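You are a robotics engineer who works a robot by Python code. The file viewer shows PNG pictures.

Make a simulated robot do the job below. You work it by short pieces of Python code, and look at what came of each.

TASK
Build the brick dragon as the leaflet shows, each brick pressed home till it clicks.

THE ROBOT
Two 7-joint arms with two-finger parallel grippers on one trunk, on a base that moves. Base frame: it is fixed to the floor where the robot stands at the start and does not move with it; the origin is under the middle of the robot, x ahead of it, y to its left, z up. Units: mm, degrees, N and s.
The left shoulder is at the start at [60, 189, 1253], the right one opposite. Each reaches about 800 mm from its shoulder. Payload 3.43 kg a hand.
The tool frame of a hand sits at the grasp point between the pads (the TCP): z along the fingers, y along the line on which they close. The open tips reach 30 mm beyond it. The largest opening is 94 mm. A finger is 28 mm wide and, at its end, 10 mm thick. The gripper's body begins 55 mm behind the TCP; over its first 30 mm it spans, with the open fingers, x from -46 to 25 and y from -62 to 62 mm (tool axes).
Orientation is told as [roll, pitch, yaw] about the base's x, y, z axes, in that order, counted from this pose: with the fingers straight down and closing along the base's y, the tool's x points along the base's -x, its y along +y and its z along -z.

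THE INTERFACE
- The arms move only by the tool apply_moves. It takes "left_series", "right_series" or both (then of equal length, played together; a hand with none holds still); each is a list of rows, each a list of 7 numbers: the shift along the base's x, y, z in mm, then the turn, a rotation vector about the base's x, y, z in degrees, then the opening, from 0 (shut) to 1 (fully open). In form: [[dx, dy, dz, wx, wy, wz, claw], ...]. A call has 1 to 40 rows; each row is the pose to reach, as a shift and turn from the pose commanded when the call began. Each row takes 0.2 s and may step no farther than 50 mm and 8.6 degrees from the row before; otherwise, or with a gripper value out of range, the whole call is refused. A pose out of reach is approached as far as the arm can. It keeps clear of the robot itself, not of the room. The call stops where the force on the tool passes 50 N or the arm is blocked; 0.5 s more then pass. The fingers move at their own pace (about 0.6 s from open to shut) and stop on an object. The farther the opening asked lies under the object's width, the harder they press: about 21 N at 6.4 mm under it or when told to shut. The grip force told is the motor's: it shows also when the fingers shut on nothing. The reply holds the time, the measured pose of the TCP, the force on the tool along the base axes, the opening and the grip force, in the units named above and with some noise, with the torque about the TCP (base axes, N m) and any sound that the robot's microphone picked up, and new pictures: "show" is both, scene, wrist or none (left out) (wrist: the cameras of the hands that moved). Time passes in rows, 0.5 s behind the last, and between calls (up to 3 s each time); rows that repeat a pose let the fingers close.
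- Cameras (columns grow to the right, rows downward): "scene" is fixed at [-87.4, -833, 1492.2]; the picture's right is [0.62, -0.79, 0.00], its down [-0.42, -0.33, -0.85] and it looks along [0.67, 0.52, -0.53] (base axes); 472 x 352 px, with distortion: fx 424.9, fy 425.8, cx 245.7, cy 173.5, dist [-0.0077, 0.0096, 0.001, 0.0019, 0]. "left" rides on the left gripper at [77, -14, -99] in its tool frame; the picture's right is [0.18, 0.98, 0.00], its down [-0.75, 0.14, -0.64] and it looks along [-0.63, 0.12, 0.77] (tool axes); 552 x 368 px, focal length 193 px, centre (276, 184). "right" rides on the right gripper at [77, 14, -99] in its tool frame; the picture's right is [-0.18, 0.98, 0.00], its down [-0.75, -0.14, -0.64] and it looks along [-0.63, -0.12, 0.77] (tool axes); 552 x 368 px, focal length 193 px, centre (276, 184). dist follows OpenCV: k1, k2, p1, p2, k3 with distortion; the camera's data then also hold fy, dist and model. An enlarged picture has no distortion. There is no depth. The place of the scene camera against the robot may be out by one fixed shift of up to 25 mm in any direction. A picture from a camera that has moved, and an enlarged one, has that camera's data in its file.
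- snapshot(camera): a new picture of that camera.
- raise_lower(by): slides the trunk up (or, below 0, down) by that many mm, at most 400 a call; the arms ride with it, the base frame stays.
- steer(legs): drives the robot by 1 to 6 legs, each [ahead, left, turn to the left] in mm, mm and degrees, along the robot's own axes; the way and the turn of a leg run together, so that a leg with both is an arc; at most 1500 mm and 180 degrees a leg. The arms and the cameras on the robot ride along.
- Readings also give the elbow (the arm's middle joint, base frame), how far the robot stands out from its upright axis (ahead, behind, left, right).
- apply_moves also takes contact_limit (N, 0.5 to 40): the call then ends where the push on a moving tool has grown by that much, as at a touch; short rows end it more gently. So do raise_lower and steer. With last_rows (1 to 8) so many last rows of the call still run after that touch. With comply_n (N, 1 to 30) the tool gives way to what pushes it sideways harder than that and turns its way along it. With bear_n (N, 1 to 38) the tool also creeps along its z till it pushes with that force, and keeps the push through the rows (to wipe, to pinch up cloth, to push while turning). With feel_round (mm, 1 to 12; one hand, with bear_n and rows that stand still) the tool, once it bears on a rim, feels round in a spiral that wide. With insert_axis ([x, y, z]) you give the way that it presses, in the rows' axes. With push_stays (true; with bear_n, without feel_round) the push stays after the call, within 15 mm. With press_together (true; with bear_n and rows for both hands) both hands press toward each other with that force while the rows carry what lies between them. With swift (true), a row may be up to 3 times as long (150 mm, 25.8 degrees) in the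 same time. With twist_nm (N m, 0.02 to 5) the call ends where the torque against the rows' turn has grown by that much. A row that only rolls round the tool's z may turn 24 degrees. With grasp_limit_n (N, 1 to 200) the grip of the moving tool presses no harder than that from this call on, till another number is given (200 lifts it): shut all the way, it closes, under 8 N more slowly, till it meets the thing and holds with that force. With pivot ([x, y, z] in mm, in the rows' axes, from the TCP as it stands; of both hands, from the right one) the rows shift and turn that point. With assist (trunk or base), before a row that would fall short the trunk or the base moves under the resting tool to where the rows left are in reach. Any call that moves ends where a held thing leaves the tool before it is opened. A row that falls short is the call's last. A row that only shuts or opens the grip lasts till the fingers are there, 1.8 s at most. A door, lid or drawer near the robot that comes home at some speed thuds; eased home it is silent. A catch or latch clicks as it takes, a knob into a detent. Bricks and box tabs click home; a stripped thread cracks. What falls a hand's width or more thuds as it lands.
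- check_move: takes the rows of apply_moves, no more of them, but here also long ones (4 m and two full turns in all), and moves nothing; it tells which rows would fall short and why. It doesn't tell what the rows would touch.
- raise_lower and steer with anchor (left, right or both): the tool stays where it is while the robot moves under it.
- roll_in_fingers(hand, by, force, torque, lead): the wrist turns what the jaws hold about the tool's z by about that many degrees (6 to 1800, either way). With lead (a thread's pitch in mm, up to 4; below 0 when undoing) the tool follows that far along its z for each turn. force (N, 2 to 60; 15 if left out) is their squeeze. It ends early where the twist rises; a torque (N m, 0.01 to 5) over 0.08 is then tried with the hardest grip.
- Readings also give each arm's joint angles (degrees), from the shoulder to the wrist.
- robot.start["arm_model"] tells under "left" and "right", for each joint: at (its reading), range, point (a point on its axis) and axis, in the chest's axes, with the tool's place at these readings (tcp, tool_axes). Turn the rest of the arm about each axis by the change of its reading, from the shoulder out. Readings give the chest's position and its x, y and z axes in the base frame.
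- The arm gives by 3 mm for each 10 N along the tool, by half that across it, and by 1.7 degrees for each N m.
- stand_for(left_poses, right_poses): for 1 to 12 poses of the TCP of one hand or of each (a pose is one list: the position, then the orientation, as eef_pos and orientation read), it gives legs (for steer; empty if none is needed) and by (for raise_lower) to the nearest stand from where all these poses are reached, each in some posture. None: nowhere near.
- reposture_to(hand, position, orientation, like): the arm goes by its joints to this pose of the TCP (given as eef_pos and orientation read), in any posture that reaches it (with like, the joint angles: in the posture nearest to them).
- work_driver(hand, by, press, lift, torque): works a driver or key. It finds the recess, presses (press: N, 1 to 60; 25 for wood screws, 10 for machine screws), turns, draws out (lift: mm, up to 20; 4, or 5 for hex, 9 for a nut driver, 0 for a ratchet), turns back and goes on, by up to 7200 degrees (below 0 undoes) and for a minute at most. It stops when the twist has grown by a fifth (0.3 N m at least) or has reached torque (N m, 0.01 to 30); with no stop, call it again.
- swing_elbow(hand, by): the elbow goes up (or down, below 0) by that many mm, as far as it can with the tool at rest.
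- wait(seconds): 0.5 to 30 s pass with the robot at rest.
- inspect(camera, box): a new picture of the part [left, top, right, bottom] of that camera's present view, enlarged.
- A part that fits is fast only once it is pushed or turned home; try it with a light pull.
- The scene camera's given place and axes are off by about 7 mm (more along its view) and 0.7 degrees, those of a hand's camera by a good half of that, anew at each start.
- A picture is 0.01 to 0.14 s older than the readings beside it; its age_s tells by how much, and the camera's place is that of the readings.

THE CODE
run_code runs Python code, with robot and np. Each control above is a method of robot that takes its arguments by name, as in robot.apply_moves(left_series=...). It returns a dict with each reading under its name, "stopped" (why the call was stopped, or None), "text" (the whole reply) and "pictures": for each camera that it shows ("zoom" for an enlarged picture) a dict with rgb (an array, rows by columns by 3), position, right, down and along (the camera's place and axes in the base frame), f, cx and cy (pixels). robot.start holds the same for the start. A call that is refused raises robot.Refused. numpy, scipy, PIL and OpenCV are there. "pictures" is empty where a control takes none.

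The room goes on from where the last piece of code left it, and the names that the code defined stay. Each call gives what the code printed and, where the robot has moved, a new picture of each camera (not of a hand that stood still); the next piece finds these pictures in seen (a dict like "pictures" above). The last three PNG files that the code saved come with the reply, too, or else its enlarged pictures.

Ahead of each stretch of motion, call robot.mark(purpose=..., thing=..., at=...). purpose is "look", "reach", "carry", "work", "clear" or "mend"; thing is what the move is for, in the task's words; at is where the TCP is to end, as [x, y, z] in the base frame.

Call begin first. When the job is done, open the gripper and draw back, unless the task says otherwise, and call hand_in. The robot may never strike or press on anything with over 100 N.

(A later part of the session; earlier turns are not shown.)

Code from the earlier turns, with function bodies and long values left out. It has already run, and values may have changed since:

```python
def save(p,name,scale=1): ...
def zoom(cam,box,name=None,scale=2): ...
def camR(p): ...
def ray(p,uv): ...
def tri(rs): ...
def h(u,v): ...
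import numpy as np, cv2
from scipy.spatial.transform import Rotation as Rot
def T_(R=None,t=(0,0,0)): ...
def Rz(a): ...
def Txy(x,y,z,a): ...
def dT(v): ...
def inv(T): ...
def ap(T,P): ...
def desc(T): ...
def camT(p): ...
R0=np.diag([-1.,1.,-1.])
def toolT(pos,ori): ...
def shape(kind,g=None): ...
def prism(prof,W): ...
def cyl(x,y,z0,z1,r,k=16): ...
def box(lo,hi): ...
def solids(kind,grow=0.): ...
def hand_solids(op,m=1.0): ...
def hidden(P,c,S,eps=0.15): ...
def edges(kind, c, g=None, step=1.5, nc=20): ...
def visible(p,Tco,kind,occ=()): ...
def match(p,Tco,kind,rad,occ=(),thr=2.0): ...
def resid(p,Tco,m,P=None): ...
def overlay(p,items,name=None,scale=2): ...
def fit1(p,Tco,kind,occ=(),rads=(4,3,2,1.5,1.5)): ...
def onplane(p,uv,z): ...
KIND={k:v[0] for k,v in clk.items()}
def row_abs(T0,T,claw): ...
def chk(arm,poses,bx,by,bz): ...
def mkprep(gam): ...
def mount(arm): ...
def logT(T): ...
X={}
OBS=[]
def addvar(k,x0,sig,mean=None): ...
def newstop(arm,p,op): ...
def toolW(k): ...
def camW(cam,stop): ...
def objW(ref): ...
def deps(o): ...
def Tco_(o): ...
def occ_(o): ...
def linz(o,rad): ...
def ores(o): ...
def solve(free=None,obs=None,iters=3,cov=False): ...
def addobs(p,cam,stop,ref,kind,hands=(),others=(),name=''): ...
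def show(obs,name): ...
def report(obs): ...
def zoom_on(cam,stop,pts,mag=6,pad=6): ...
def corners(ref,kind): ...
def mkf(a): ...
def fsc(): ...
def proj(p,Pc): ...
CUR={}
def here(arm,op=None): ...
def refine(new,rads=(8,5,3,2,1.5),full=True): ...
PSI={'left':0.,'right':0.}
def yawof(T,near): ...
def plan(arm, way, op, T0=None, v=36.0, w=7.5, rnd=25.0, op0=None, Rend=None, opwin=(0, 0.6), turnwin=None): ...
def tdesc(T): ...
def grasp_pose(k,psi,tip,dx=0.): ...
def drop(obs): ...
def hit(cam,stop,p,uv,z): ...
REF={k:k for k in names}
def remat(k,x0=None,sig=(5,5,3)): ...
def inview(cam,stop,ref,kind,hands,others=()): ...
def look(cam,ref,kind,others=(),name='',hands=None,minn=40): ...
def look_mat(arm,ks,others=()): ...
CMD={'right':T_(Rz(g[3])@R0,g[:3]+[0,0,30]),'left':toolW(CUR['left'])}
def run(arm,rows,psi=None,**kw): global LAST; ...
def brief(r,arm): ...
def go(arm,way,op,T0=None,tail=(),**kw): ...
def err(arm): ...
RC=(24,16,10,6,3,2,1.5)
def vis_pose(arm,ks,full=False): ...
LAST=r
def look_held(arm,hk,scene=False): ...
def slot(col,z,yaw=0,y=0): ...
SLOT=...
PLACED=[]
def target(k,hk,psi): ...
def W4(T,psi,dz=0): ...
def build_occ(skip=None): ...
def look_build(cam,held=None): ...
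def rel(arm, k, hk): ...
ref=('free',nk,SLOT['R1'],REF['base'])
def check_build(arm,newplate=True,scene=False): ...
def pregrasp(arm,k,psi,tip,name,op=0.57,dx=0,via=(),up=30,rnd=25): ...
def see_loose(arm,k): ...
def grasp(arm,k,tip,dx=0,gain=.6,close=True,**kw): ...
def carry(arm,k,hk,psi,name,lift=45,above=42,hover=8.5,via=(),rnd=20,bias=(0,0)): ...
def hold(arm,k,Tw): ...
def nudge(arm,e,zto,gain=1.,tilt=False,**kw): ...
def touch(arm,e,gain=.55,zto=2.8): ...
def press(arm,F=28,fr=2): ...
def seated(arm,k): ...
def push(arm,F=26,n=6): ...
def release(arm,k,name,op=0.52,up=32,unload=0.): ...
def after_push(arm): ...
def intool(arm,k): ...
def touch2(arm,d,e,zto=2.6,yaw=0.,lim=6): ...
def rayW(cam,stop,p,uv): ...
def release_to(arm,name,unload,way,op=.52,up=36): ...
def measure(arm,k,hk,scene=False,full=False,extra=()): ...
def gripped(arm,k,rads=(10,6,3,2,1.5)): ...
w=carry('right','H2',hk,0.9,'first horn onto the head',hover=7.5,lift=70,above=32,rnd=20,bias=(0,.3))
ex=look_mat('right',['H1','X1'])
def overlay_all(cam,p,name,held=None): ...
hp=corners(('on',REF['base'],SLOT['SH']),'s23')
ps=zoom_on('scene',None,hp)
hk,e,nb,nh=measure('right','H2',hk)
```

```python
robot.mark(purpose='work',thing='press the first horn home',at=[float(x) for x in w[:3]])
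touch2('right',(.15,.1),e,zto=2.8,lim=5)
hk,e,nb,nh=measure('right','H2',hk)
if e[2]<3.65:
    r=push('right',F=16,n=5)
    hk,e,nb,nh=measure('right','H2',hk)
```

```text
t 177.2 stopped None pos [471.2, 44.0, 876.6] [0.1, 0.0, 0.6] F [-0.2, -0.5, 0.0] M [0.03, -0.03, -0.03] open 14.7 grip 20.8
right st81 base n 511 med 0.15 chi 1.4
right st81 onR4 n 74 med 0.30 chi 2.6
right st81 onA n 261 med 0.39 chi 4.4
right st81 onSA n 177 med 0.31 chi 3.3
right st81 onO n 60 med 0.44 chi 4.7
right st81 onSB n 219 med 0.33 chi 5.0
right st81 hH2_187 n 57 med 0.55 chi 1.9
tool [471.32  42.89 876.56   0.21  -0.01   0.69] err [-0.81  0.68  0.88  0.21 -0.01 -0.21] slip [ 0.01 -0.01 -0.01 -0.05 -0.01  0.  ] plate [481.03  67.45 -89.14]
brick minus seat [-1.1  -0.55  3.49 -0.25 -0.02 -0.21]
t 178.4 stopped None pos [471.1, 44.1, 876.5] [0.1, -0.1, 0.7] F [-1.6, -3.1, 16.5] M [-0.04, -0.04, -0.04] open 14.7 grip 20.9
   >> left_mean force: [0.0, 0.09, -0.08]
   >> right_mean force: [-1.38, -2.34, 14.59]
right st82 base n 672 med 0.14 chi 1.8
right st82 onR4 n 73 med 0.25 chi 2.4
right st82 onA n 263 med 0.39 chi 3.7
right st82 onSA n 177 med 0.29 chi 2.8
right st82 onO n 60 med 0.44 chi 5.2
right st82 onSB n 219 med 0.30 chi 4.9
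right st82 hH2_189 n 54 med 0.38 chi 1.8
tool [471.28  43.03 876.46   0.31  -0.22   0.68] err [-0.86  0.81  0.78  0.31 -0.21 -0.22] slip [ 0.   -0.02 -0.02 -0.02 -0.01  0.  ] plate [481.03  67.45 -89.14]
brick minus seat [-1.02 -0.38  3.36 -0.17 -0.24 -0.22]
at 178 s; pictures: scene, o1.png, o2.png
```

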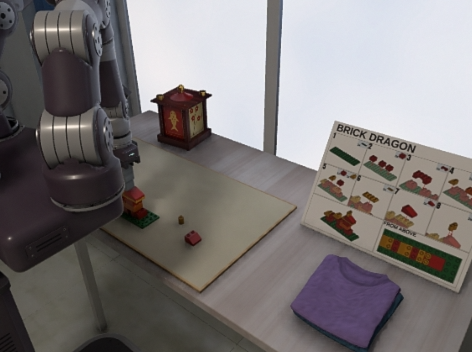

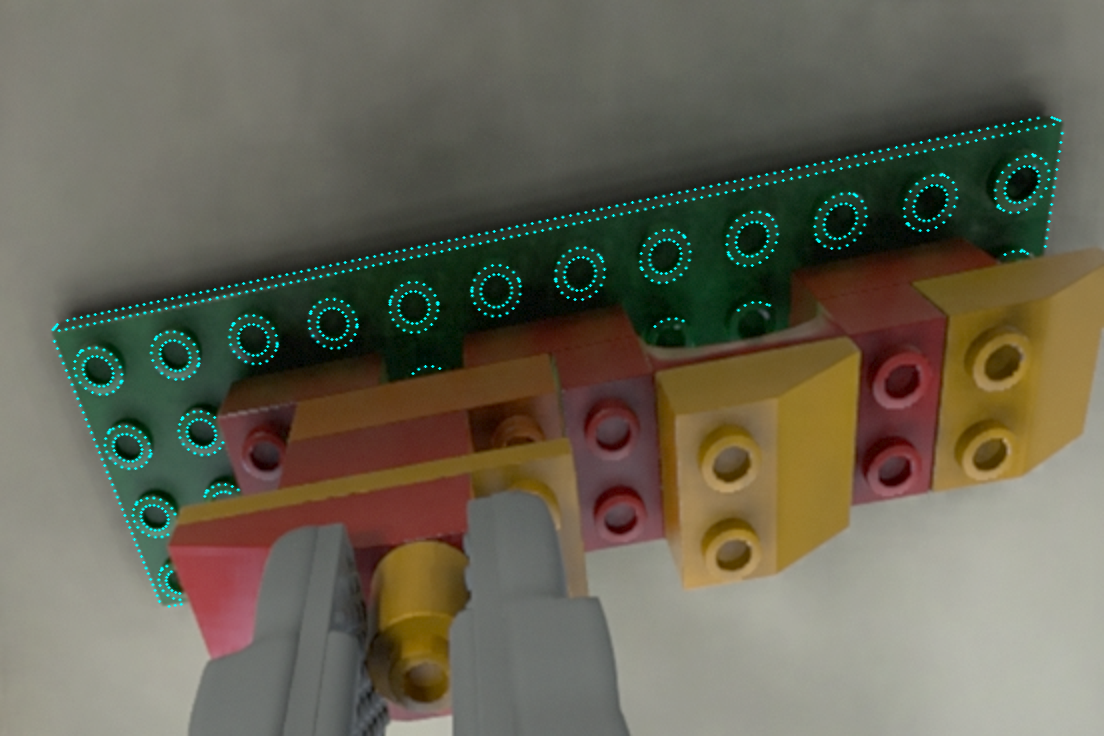

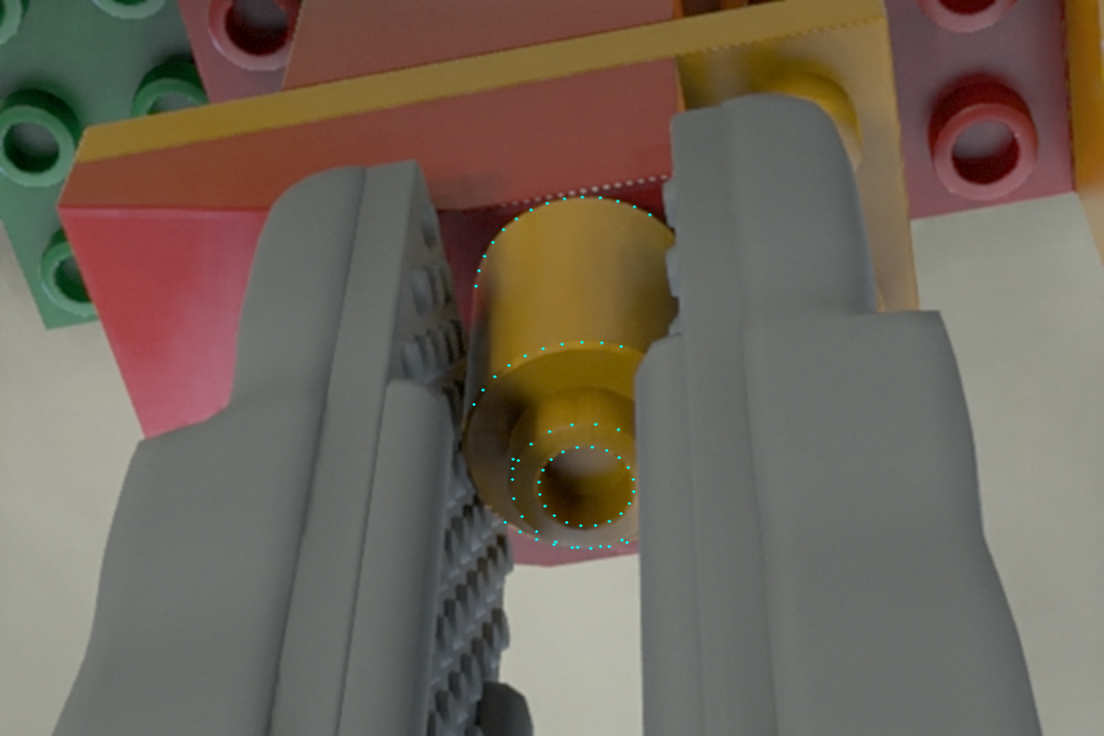

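```python
u=after_push('right');print(u)
robot.mark(purpose='mend',thing='centre the first horn on its stud',at=[float(x) for x in w[:3]])
u=float(u+.5)
r=run('right',[[0,0,u*.7,0,0,0,0],[.3,.1,u+.5,0,0,0,0],[.9,.35,u+.6,0,0,0,0],[.9,.35,u-.2,0,0,0,0],[.9,.35,u-.8,0,0,0,0]])
hk,e,nb,nh=measure('right','H2',hk)
```

```text
5.027500000000001
t 179.6 stopped None pos [471.1, 43.9, 876.2] [0.0, 0.0, 0.7] F [-0.7, -0.3, 4.2] M [-0.01, 0.01, 0.05] open 14.7 grip 20.4
right st83 base n 576 med 0.14 chi 1.2
right st83 onR4 n 74 med 0.29 chi 2.6
right st83 onA n 263 med 0.34 chi 3.2
right st83 onSA n 179 med 0.28 chi 2.8
right st83 onO n 63 med 0.45 chi 4.8
right st83 onSB n 223 med 0.34 chi 5.3
right st83 hH2_191 n 56 med 0.41 chi 1.5
tool [471.65  43.55 876.56   0.21  -0.08   0.67] err [-1.38  0.98  0.91  0.21 -0.08 -0.23] slip [ 0.02  0.   -0.   -0.04 -0.01  0.  ] plate [481.03  67.45 -89.14]
brick minus seat [-0.71  0.09  3.47 -0.31 -0.11 -0.23]
at 180 s; pictures: scene, o1.png, o2.png
```

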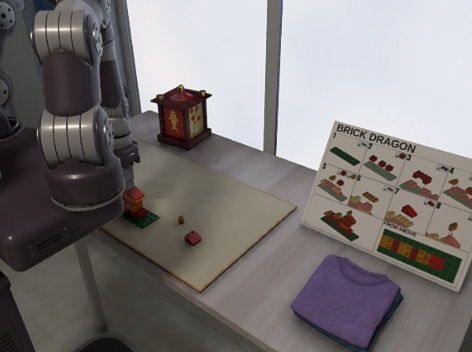

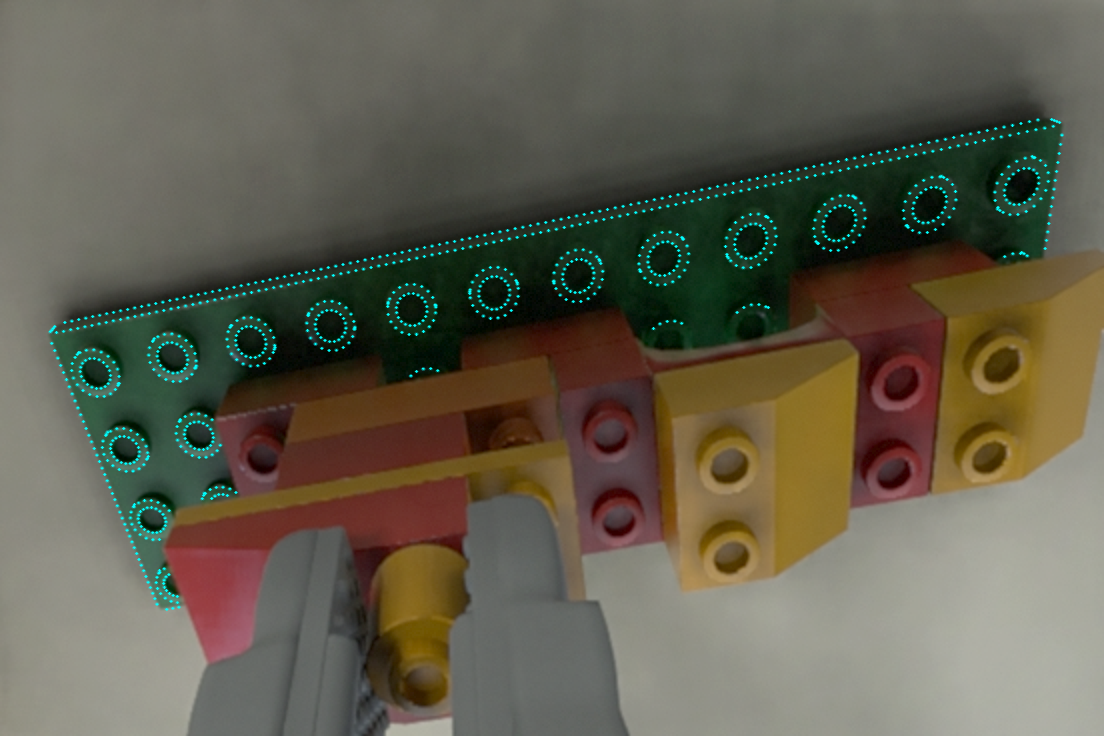

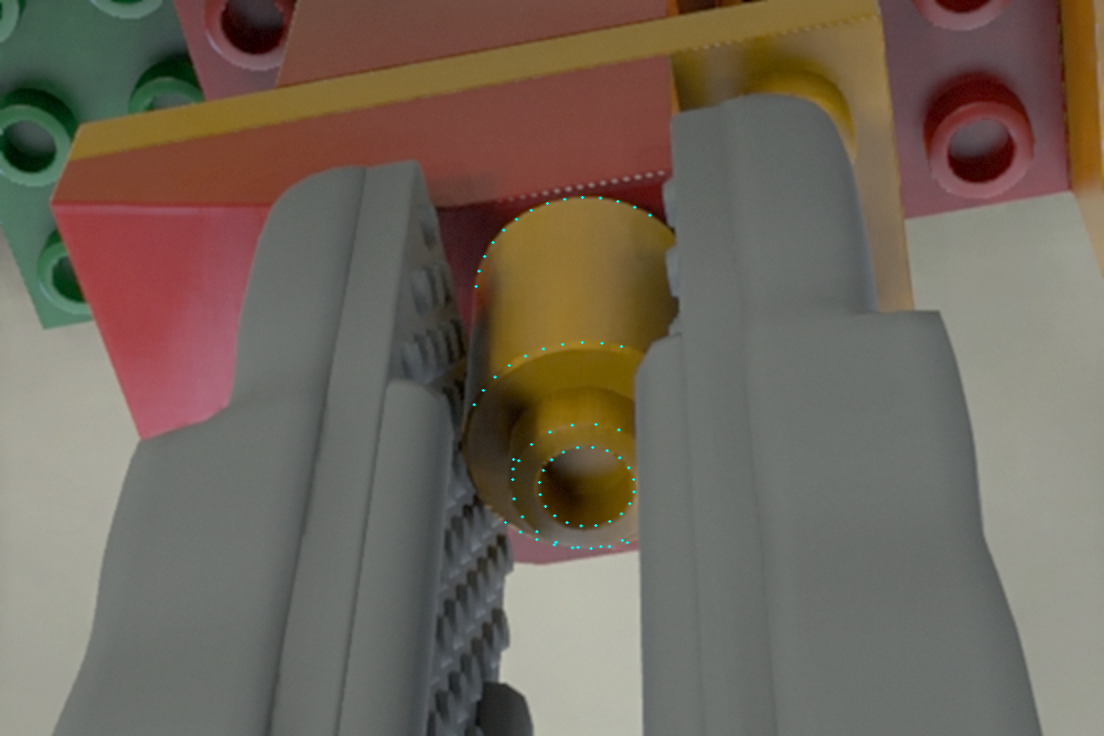

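```python
r=run('right',[[.6,-.1,.6,0,0,0,0],[.9,-.1,.6,0,0,0,0],[.9,-.1,.1,0,0,0,0]])
hk,e,nb,nh=measure('right','H2',hk)
```

```text
t 180.4 stopped None pos [473.3, 44.8, 876.5] [0.2, 0.1, 0.6] F [0.9, -0.7, 1.0] M [-0.02, -0.04, 0.0] open 14.7 grip 21.5
right st84 base n 608 med 0.14 chi 2.0
right st84 onR4 n 71 med 0.23 chi 3.1
right st84 onA n 262 med 0.34 chi 4.0
right st84 onSA n 180 med 0.31 chi 2.9
right st84 onO n 62 med 0.48 chi 5.1
right st84 onSB n 222 med 0.31 chi 4.6
right st84 hH2_193 n 55 med 0.33 chi 1.2
tool [473.89  43.15 876.55   0.25  -0.03   0.65] err [-0.05  0.69  0.79  0.25 -0.03 -0.25] slip [ 0.01  0.   -0.01 -0.03 -0.    0.  ] plate [481.03  67.45 -89.14]
brick minus seat [ 1.5  -0.28  3.44 -0.31 -0.06 -0.25]
at 180 s; pictures: scene, o1.png, o2.png
```

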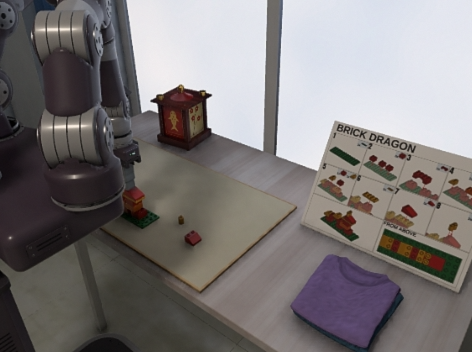

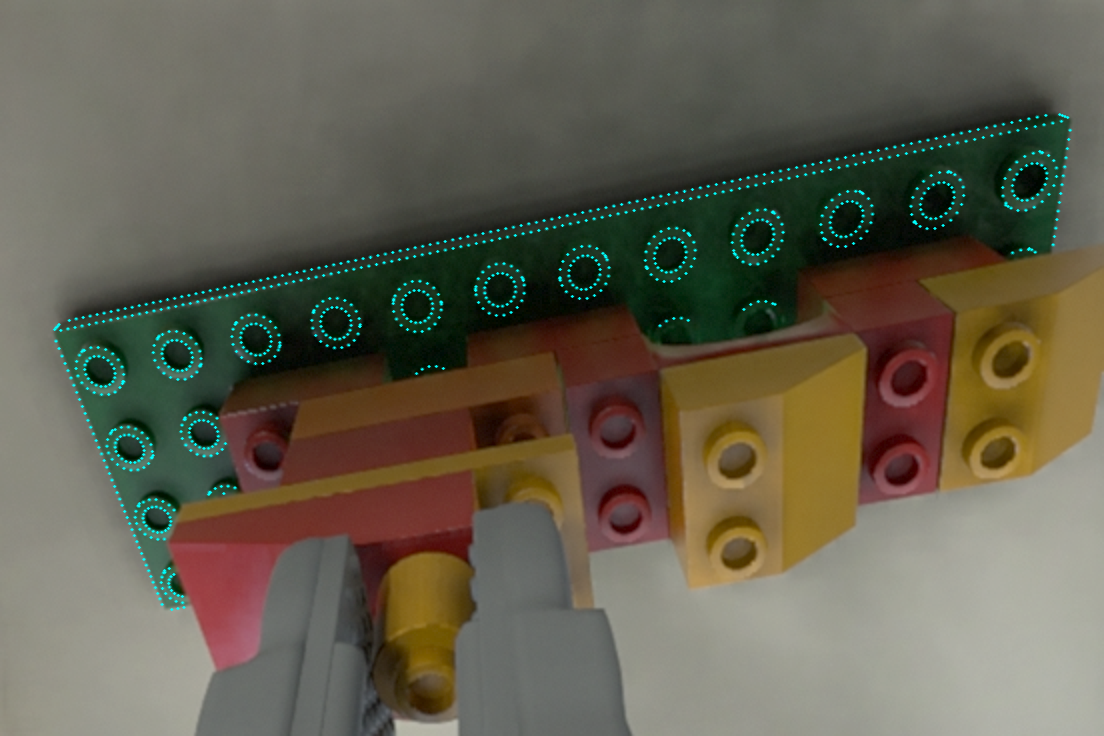

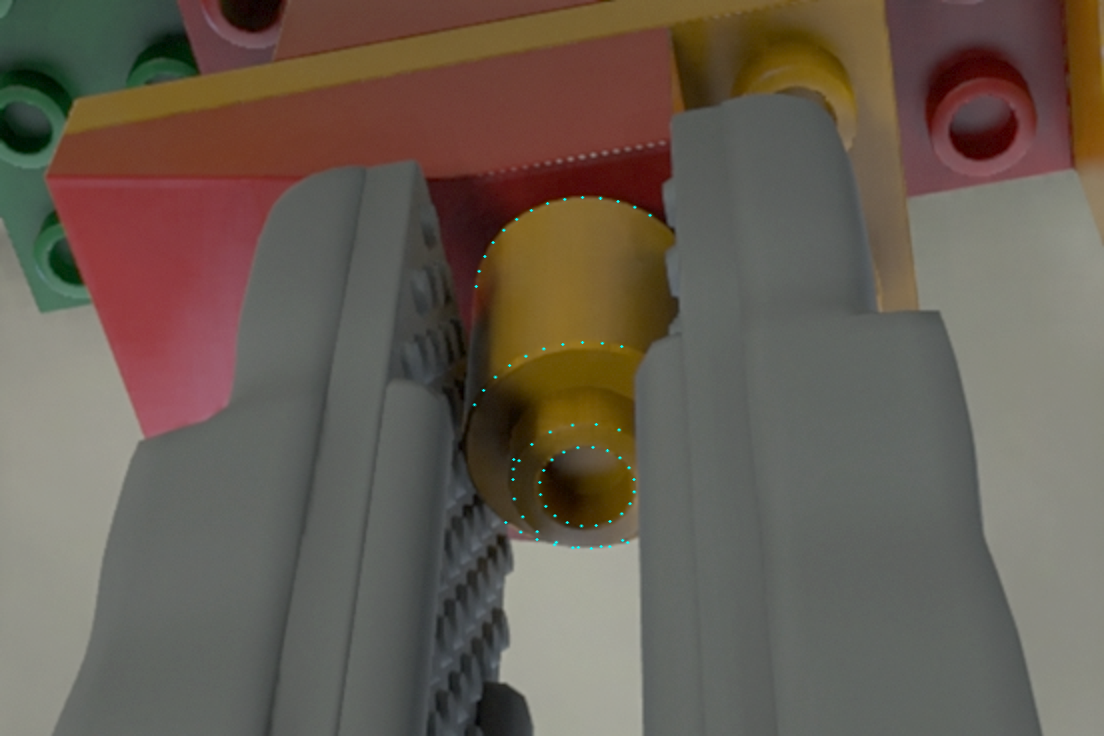

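```python
robot.mark(purpose='work',thing='press the first horn home',at=[float(x) for x in w[:3]])
r=press('right',F=18,fr=2)
nb,nh=seated('right','H2')
```

```text
t 198.0 stopped None pos [474.1, 45.0, 872.4] [0.0, 0.4, -0.3] F [-3.6, 0.1, 8.6] M [0.02, 0.03, 0.02] open 14.7 grip 21.7
   >> left_mean force: [-0.01, 0.07, -0.05]
   >> right_mean force: [-0.22, -0.36, 7.78]
   >> the right tool went since the first touch: [1.7, 1.1, -0.1]
   >> heard: click
right st85 H1 n 139 med 0.38 chi 2.2
right st85 X1 n 242 med 0.36 chi 5.0
right st85 base n 530 med 0.13 chi 2.0
right st85 onR4 n 74 med 0.37 chi 4.4
right st85 onA n 261 med 0.34 chi 3.2
right st85 onSA n 181 med 0.32 chi 2.8
right st85 onO n 60 med 0.49 chi 4.9
right st85 onSB n 219 med 0.38 chi 5.9
right st85 base n 530 med 0.13 chi 2.0
right st85 onR4 n 74 med 0.38 chi 4.5
right st85 onA n 261 med 0.35 chi 3.1
right st85 onSA n 181 med 0.32 chi 2.8
right st85 onO n 60 med 0.49 chi 4.9
right st85 onSB n 219 med 0.38 chi 5.9
right st85 H2 n 38 med 0.38 chi 1.5
plate [482.6   68.4  -89.03] slid [1.56 0.95 0.12] brick vs slot [-0.09  1.8  -2.22 -0.83  0.32 -0.  ] tool [474.95  44.53 872.37   0.04   0.14  -0.37]
at 198 s; pictures: scene, right, o1.png, o2.png
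```

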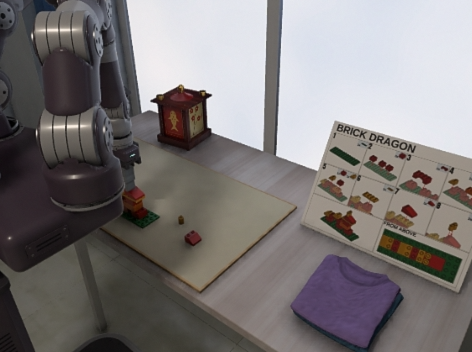

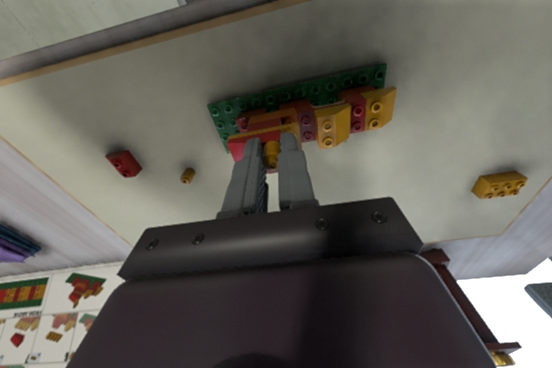

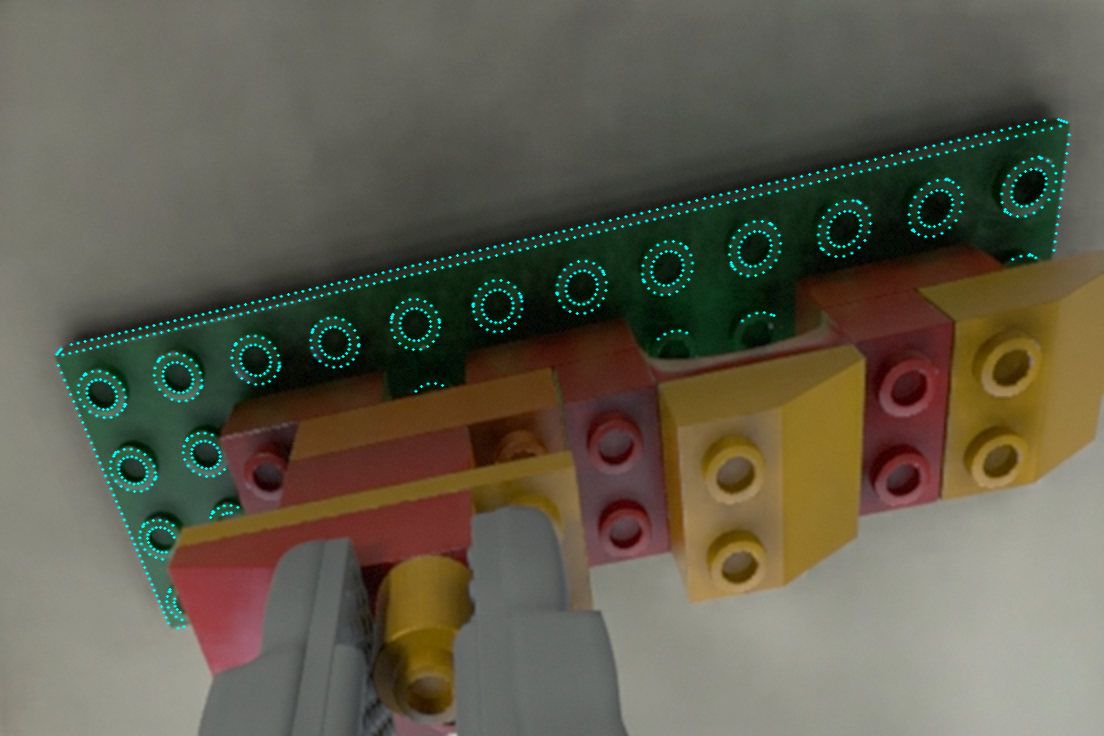

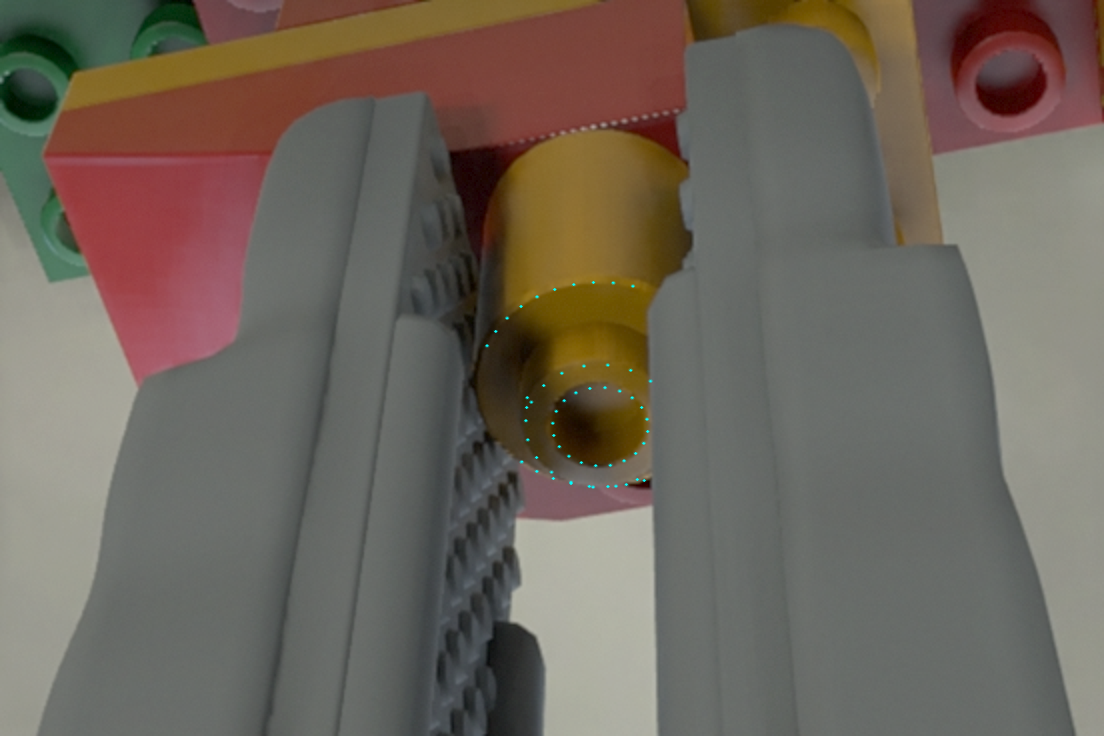

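```python
drop(nh)
hk,e,nb,nh=measure('right','H2',hk)
HB=e.copy()
hp=corners(('on',REF['base'],SLOT['SH']),'s23')
overlay_all('right',zoom_on('right',CUR['right'],hp),'o1.png',hk);
```

```text
right st86 base n 541 med 0.13 chi 1.9
right st86 onR4 n 70 med 0.26 chi 2.6
right st86 onA n 260 med 0.38 chi 4.5
right st86 onSA n 182 med 0.28 chi 4.1
right st86 onO n 60 med 0.36 chi 3.8
right st86 onSB n 223 med 0.55 chi 8.7
right st86 onP n 56 med 0.49 chi 5.5
right st86 onSH n 44 med 0.50 chi 3.9
right st86 hH2_198 n 41 med 0.46 chi 1.5
tool [474.54  44.42 872.26   0.11  -0.1   -0.42] err [ 0.61  1.96 -3.5   0.12 -0.1  -1.32] slip [0.11 0.01 0.02 0.01 0.   0.  ] plate [482.6   68.4  -89.03]
brick minus seat [ 0.7  -0.05 -0.83 -0.43 -0.13 -1.32]
at 198 s; pictures: o2.png, o1.png
```

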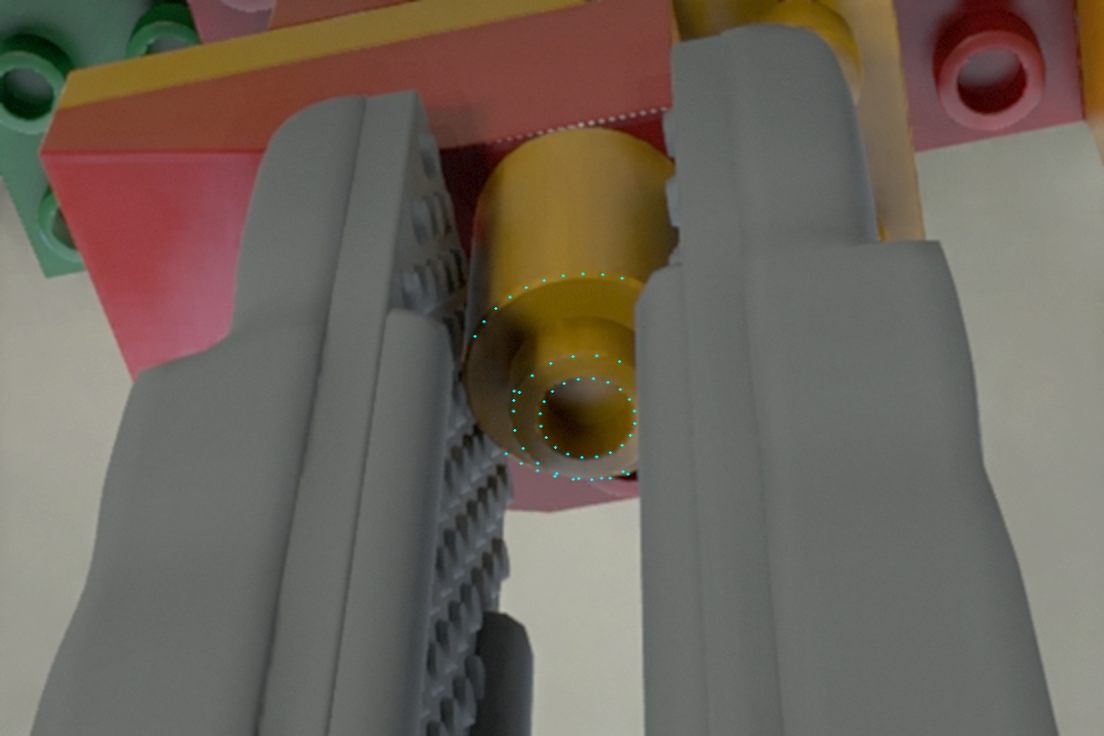

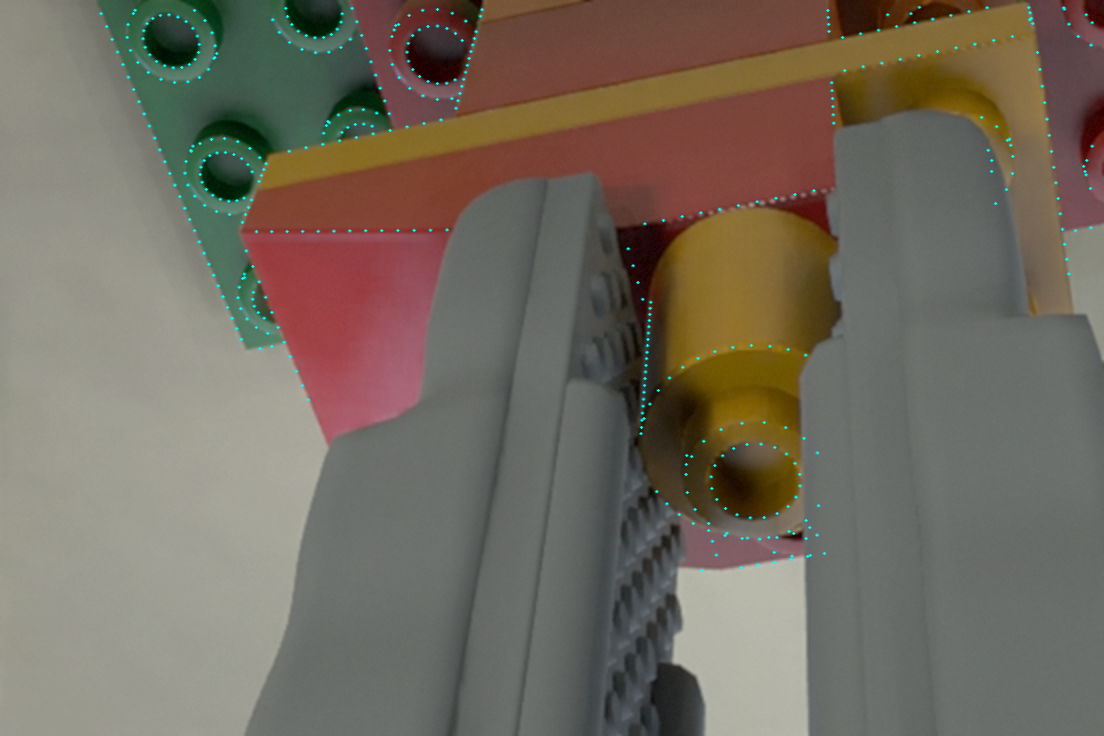

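```python
PLACED.append('H2');CMD['right']=toolW(CUR['right']).copy();CMD['right'][0,3]+=.5;u=after_push('right');PSI['right']=yawof(CMD['right'],0)
release('right','H2','first horn',op=.4,unload=u,up=32)
nb=check_build('right')
overlay_all('right',zoom_on('right',CUR['right'],np.r_[hp,corners(('on',REF['base'],SLOT['H2']),'round')]),'o2.png')
CMD['right'][:3,3]+=err('right')[:3]*[.4,.4,.7]
```

```text
t 199.7 stopped None pos [476.0, 44.7, 905.1] [0.2, -0.1, 0.7] F [-0.9, 0.1, 0.1] M [0.0, 0.03, 0.0] open 38.0 grip 0.0
right st87 H1 n 140 med 0.34 chi 1.9
right st87 X1 n 252 med 0.39 chi 5.1
right st87 base n 594 med 0.12 chi 1.8
right st87 onR4 n 65 med 0.34 chi 4.5
right st87 onA n 254 med 0.38 chi 3.7
right st87 onSA n 180 med 0.31 chi 3.6
right st87 onSB n 210 med 0.39 chi 7.8
right st87 onP n 146 med 0.38 chi 3.0
right st87 onSH n 131 med 0.29 chi 5.9
right st87 onH2 n 121 med 0.39 chi 5.1
plate [483.03  68.16 -88.64] err [ 1.44  0.29  0.46  0.24 -0.27  1.12]
at 200 s; pictures: scene, right, o2.png
```

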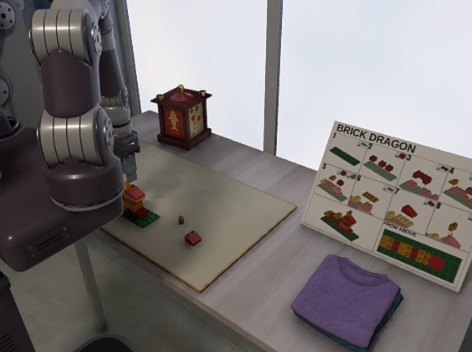

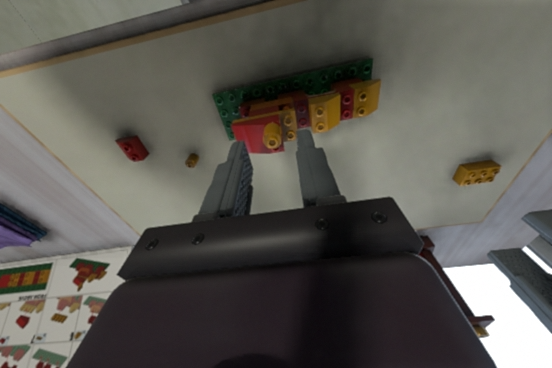

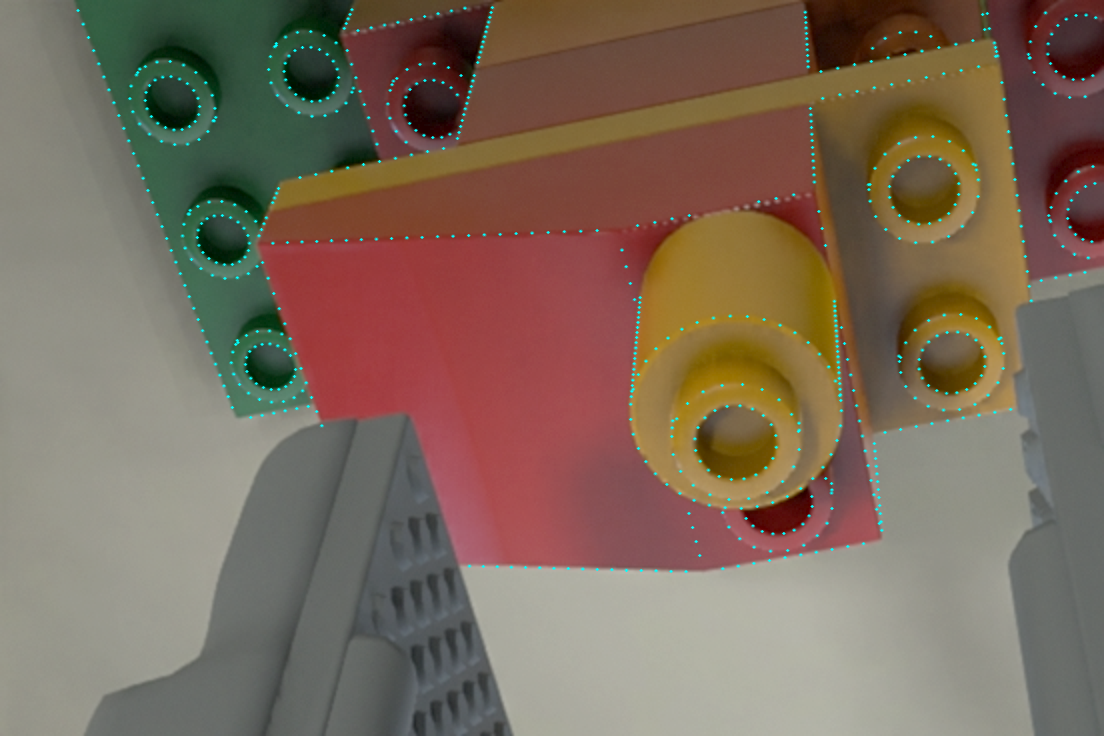

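```python
ps=zoom_on('scene',None,np.r_[hp,corners(('mat',REF['base']),'base')[4:]]);
tmp=[]
for o in nb:
    if o['name'].startswith('on'):
        q=o['name'][2:];nk='zz%s_%d'%(q,len(X));addvar(nk,np.zeros(6),[.02,.02,1.5,.01,.01,.01]);o['ref']=('free',nk,SLOT[q],REF['base']);tmp.append((q,nk))
        if q in('SH','P','H2','R4'):
            p_=zoom_on('scene',None,corners(('on',REF['base'],SLOT[q]),KIND[q]));tmp2=addobs(p_,'scene',None,o['ref'],KIND[q],[CUR['right']],build_occ(q),'sc'+q);tmp2['skip']=1
for rad in (3,2,1.5):
    for o in nb: linz(o,rad)
    sd=solve(free=[k for _,k in tmp]+[CUR['right'],REF['base']],cov=True)
for q,k in tmp: print(q,X[k][2].round(2),sd[k][2].round(2))
drop([o for o in OBS if o.get('skip')])
CMD['right'][:3,:3]=Rot.from_euler('xyz',[.1,-.1,.7],degrees=True).as_matrix()@R0;PSI['right']=.7
new=pregrasp('right','H1',1.3,4.5,'second yellow round brick (horn)',op=0.4,up=33,dx=5.5)
```

```text
R4 0.57 0.16
A 0.18 0.13
SA 0.44 0.14
SB 0.2 0.13
P 0.49 0.13
SH 0.43 0.12
H2 0.47 0.14
9 rows
t 201.1 stopped stopped in row 5 (right hand): the force on the tool passed its limit at 55 N (the readings are from after the stop); the commanded pose is now the measured one pos [512.5, -11.8, 887.3] [3.2, 0.6, 0.5] F [-0.5, -1.1, -0.1] M [0.04, 0.0, -0.01] open 40.9 grip 0.3
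   >> stops so far: 1, the hardest at 55 N
   >> stopped in row 5 (right hand): the force on the tool passed its limit at 55 N (the readings are from after the stop); the commanded pose is now the measured one
   joints [-31.7, 21.6, 42.8, 101.5, 13.3, 13.1, 18.2] chest [185.8, -0.1, 1162.8]
right st88 H1 n 146 med 0.35 chi 1.3
right st88 X1 n 257 med 0.39 chi 4.4
moved [0.2  0.27 0.  ] tool [511.91 -11.25 888.73   3.41   0.41   0.62] err [-30.82  80.63  73.08   3.41   0.47  -0.69]
at 201 s; hardest force stop 55 N; pictures: scene, right, o1.png
```

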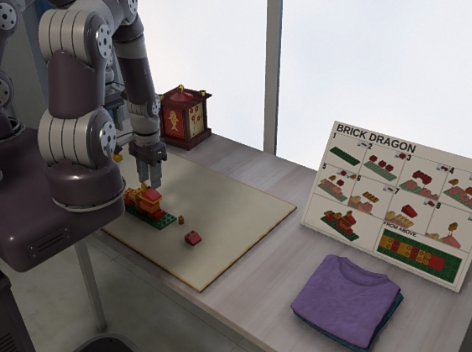

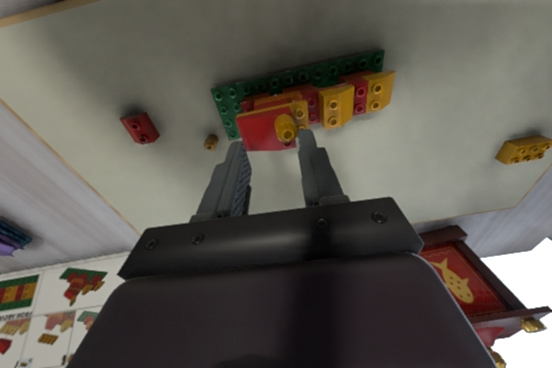

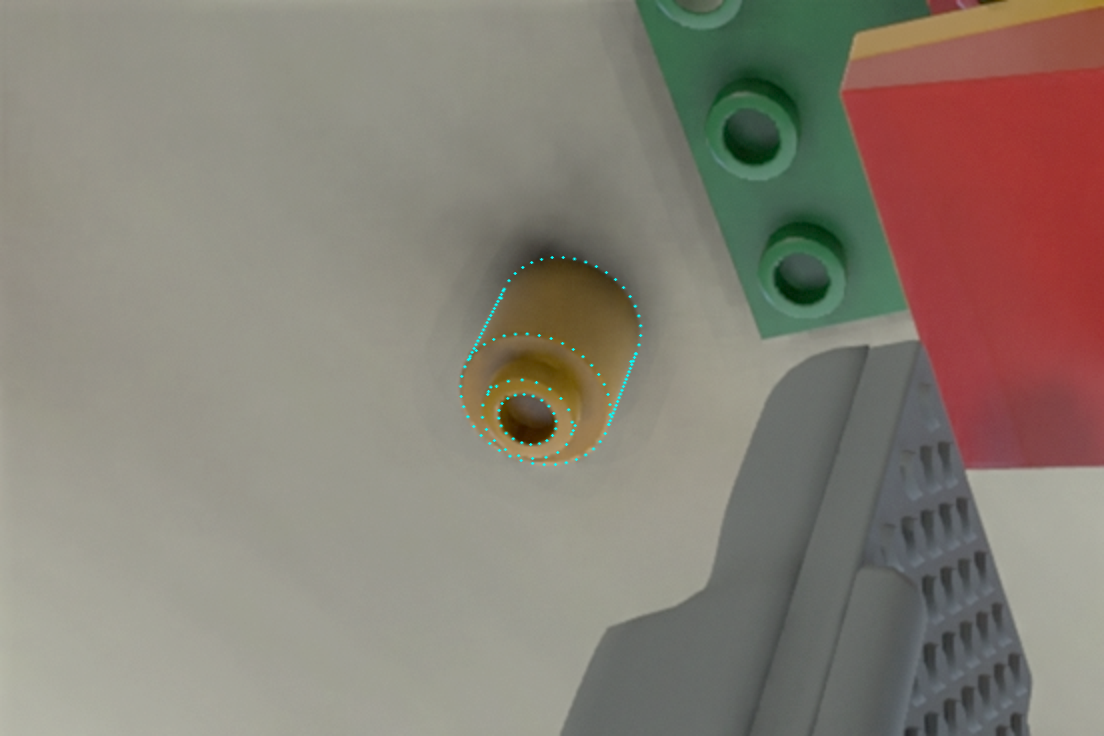

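```python
CMD['right']=toolW(CUR['right']).copy();PSI['right']=yawof(CMD['right'],0)
print(LAST['text'])
zoom('right',[190,30,410,177],'s1.png');zoom('scene',[115,170,194,229],'s2.png');zoom('right',[240,90,340,157],'s3.png')
p=seen['right']
for uv in [(211,85),(383,51),(229,140)]: print(hit('right',CUR['right'],p,uv,754.5).round(1))
```

```text
clock: 201.1
left_eef_pos: [590.7, 258.0, 932.1]
left_orientation: [0.2, 0.1, 90.7]
left_ft_force: [0.4, 0.0, -0.7]
left_ft_torque: [-0.01, 0.04, -0.02]
left_opening: 48.7
left_grip_force: 0.1
left_joint angles: [11.5, 26.3, 25.9, 105.3, 0.2, 22.4, 79.0]
left_elbow: [459.2, 230.2, 1377.6]
right_eef_pos: [512.5, -11.8, 887.3]
right_orientation: [3.2, 0.6, 0.5]
right_ft_force: [-0.5, -1.1, -0.1]
right_ft_torque: [0.04, 0.0, -0.01]
right_opening: 40.9
right_grip_force: 0.3
right_joint angles: [-31.7, 21.6, 42.8, 101.5, 13.3, 13.1, 18.2]
right_elbow: [426.7, -73.1, 1349.0]
right joints allow a turn about the tool's z of: [160.0, -190.0]
trunk travel left (down, up): [-737.0, 253.0]
robot x, y, heading: [183.8, 0.9, 0.2]
stands out: [457.0, 232.0, 305.0, 279.0]
chest position: [185.8, -0.1, 1162.8]
chest axes: [[1.0, -0.0005, -0.0033], [0.0005, 1.0, -0.0004], [0.0033, 0.0004, 1.0]]
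stops so far: 1, the hardest at 55 N
stopped in row 5 (right hand): the force on the tool passed its limit at 55 N (the readings are from after the stop); the commanded pose is now the measured one
[473.8 -67.4 754.5]
[476.1 120.6 754.5]
[541.  -69.2 754.5]
at 201 s; pictures: s1.png, s2.png, s3.png
```

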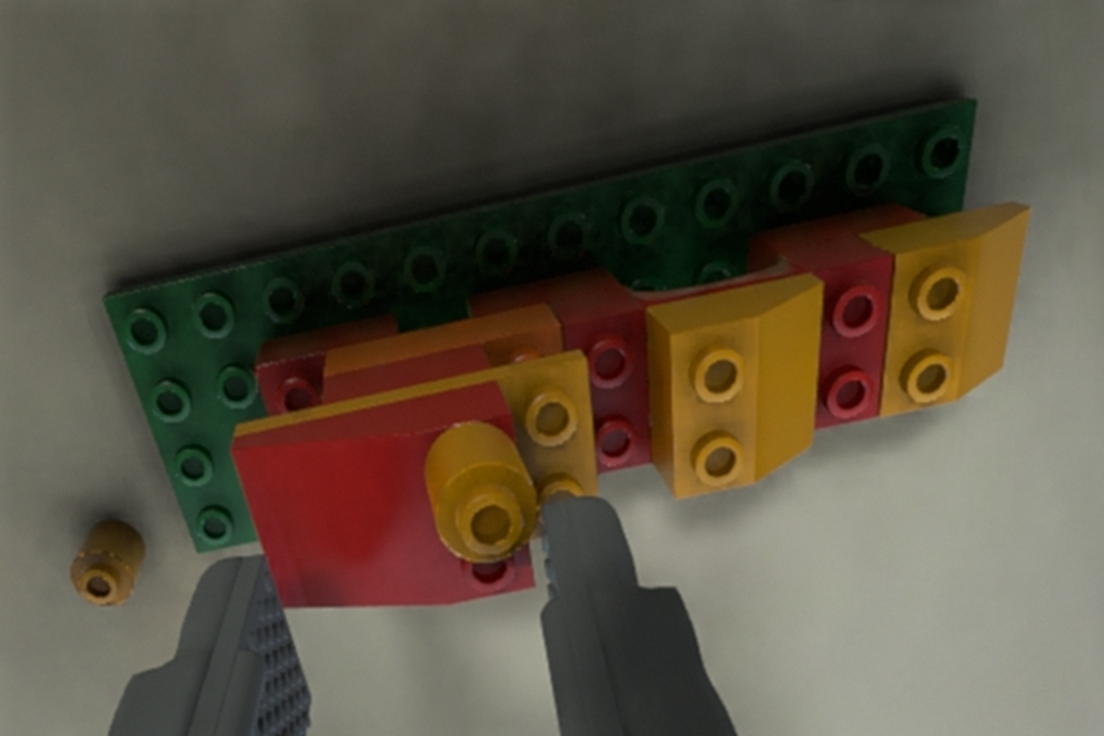

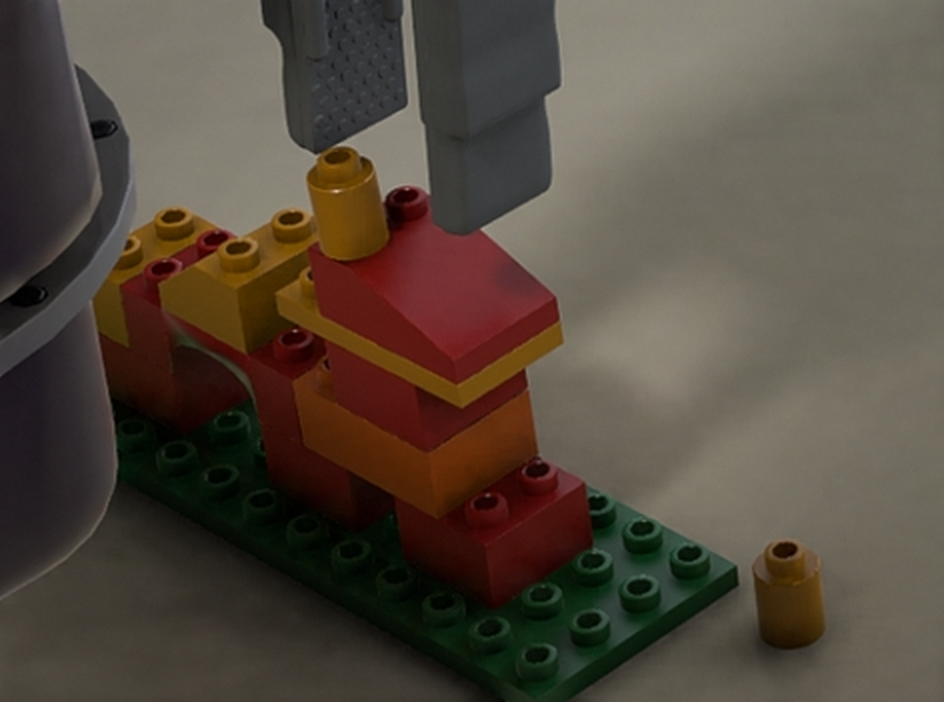

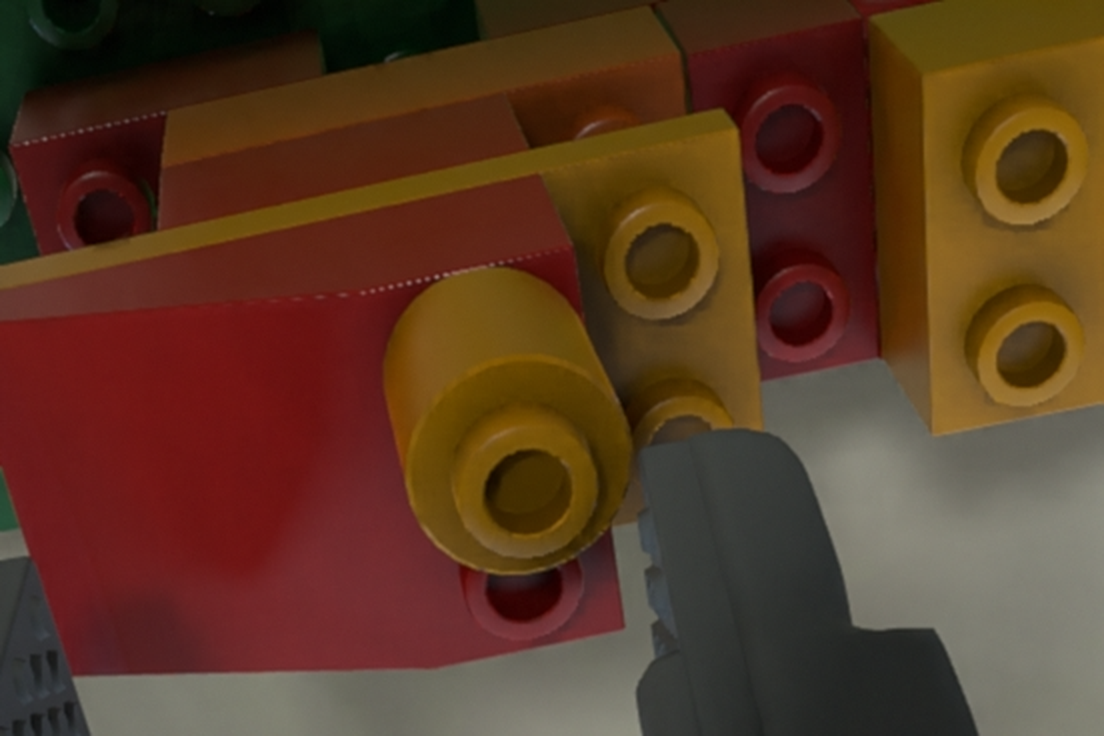

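```python
remat('base',[507.5,26.5,-90.6],sig=(5,5,3))
nb=look('right',('mat',REF['base']),'base',build_occ(),'base');refine(nb,rads=(32,)+RC,full=False)
nb+=look_build('right')[1:];refine(nb,rads=(6,3,2,1.5),full=False)
print('plate',X[REF['base']],'start',X['base'],'tool',tdesc(toolW(CUR['right'])))
allp=np.concatenate([corners(('on',REF['base'],SLOT[q]),KIND[q]) for q in PLACED])
overlay_all('right',zoom_on('right',CUR['right'],allp),'o1.png')
overlay_all('scene',zoom_on('scene',None,allp),'o2.png')
print('P centre',objW(('on',REF['base'],SLOT['P']))[:3,3],'horn',objW(('on',REF['base'],SLOT['H2']))[:3,3])
```

```text
right st88 base n 421 med 0.38 chi 2.6
right st88 base n 458 med 0.39 chi 8.0
right st88 onR4 n 62 med 0.61 chi 6.6
right st88 onA n 103 med 0.34 chi 2.1
right st88 onSA n 109 med 0.38 chi 2.5
right st88 onSB n 146 med 0.37 chi 2.1
right st88 onP n 62 med 0.43 chi 3.2
right st88 onSH n 37 med 0.23 chi 1.4
right st88 onH2 n 64 med 0.28 chi 1.6
plate [510.00061757  25.47048722 -90.66921948] start [476.38016795  64.15620326 -89.27510357] tool [512.02 -10.98 887.7    3.17   0.28   0.52]
P centre [509.6268634   -6.52733001 812.15344446] horn [501.72084764   1.56556284 837.75344446]
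at 201 s; pictures: o1.png, o2.png
```

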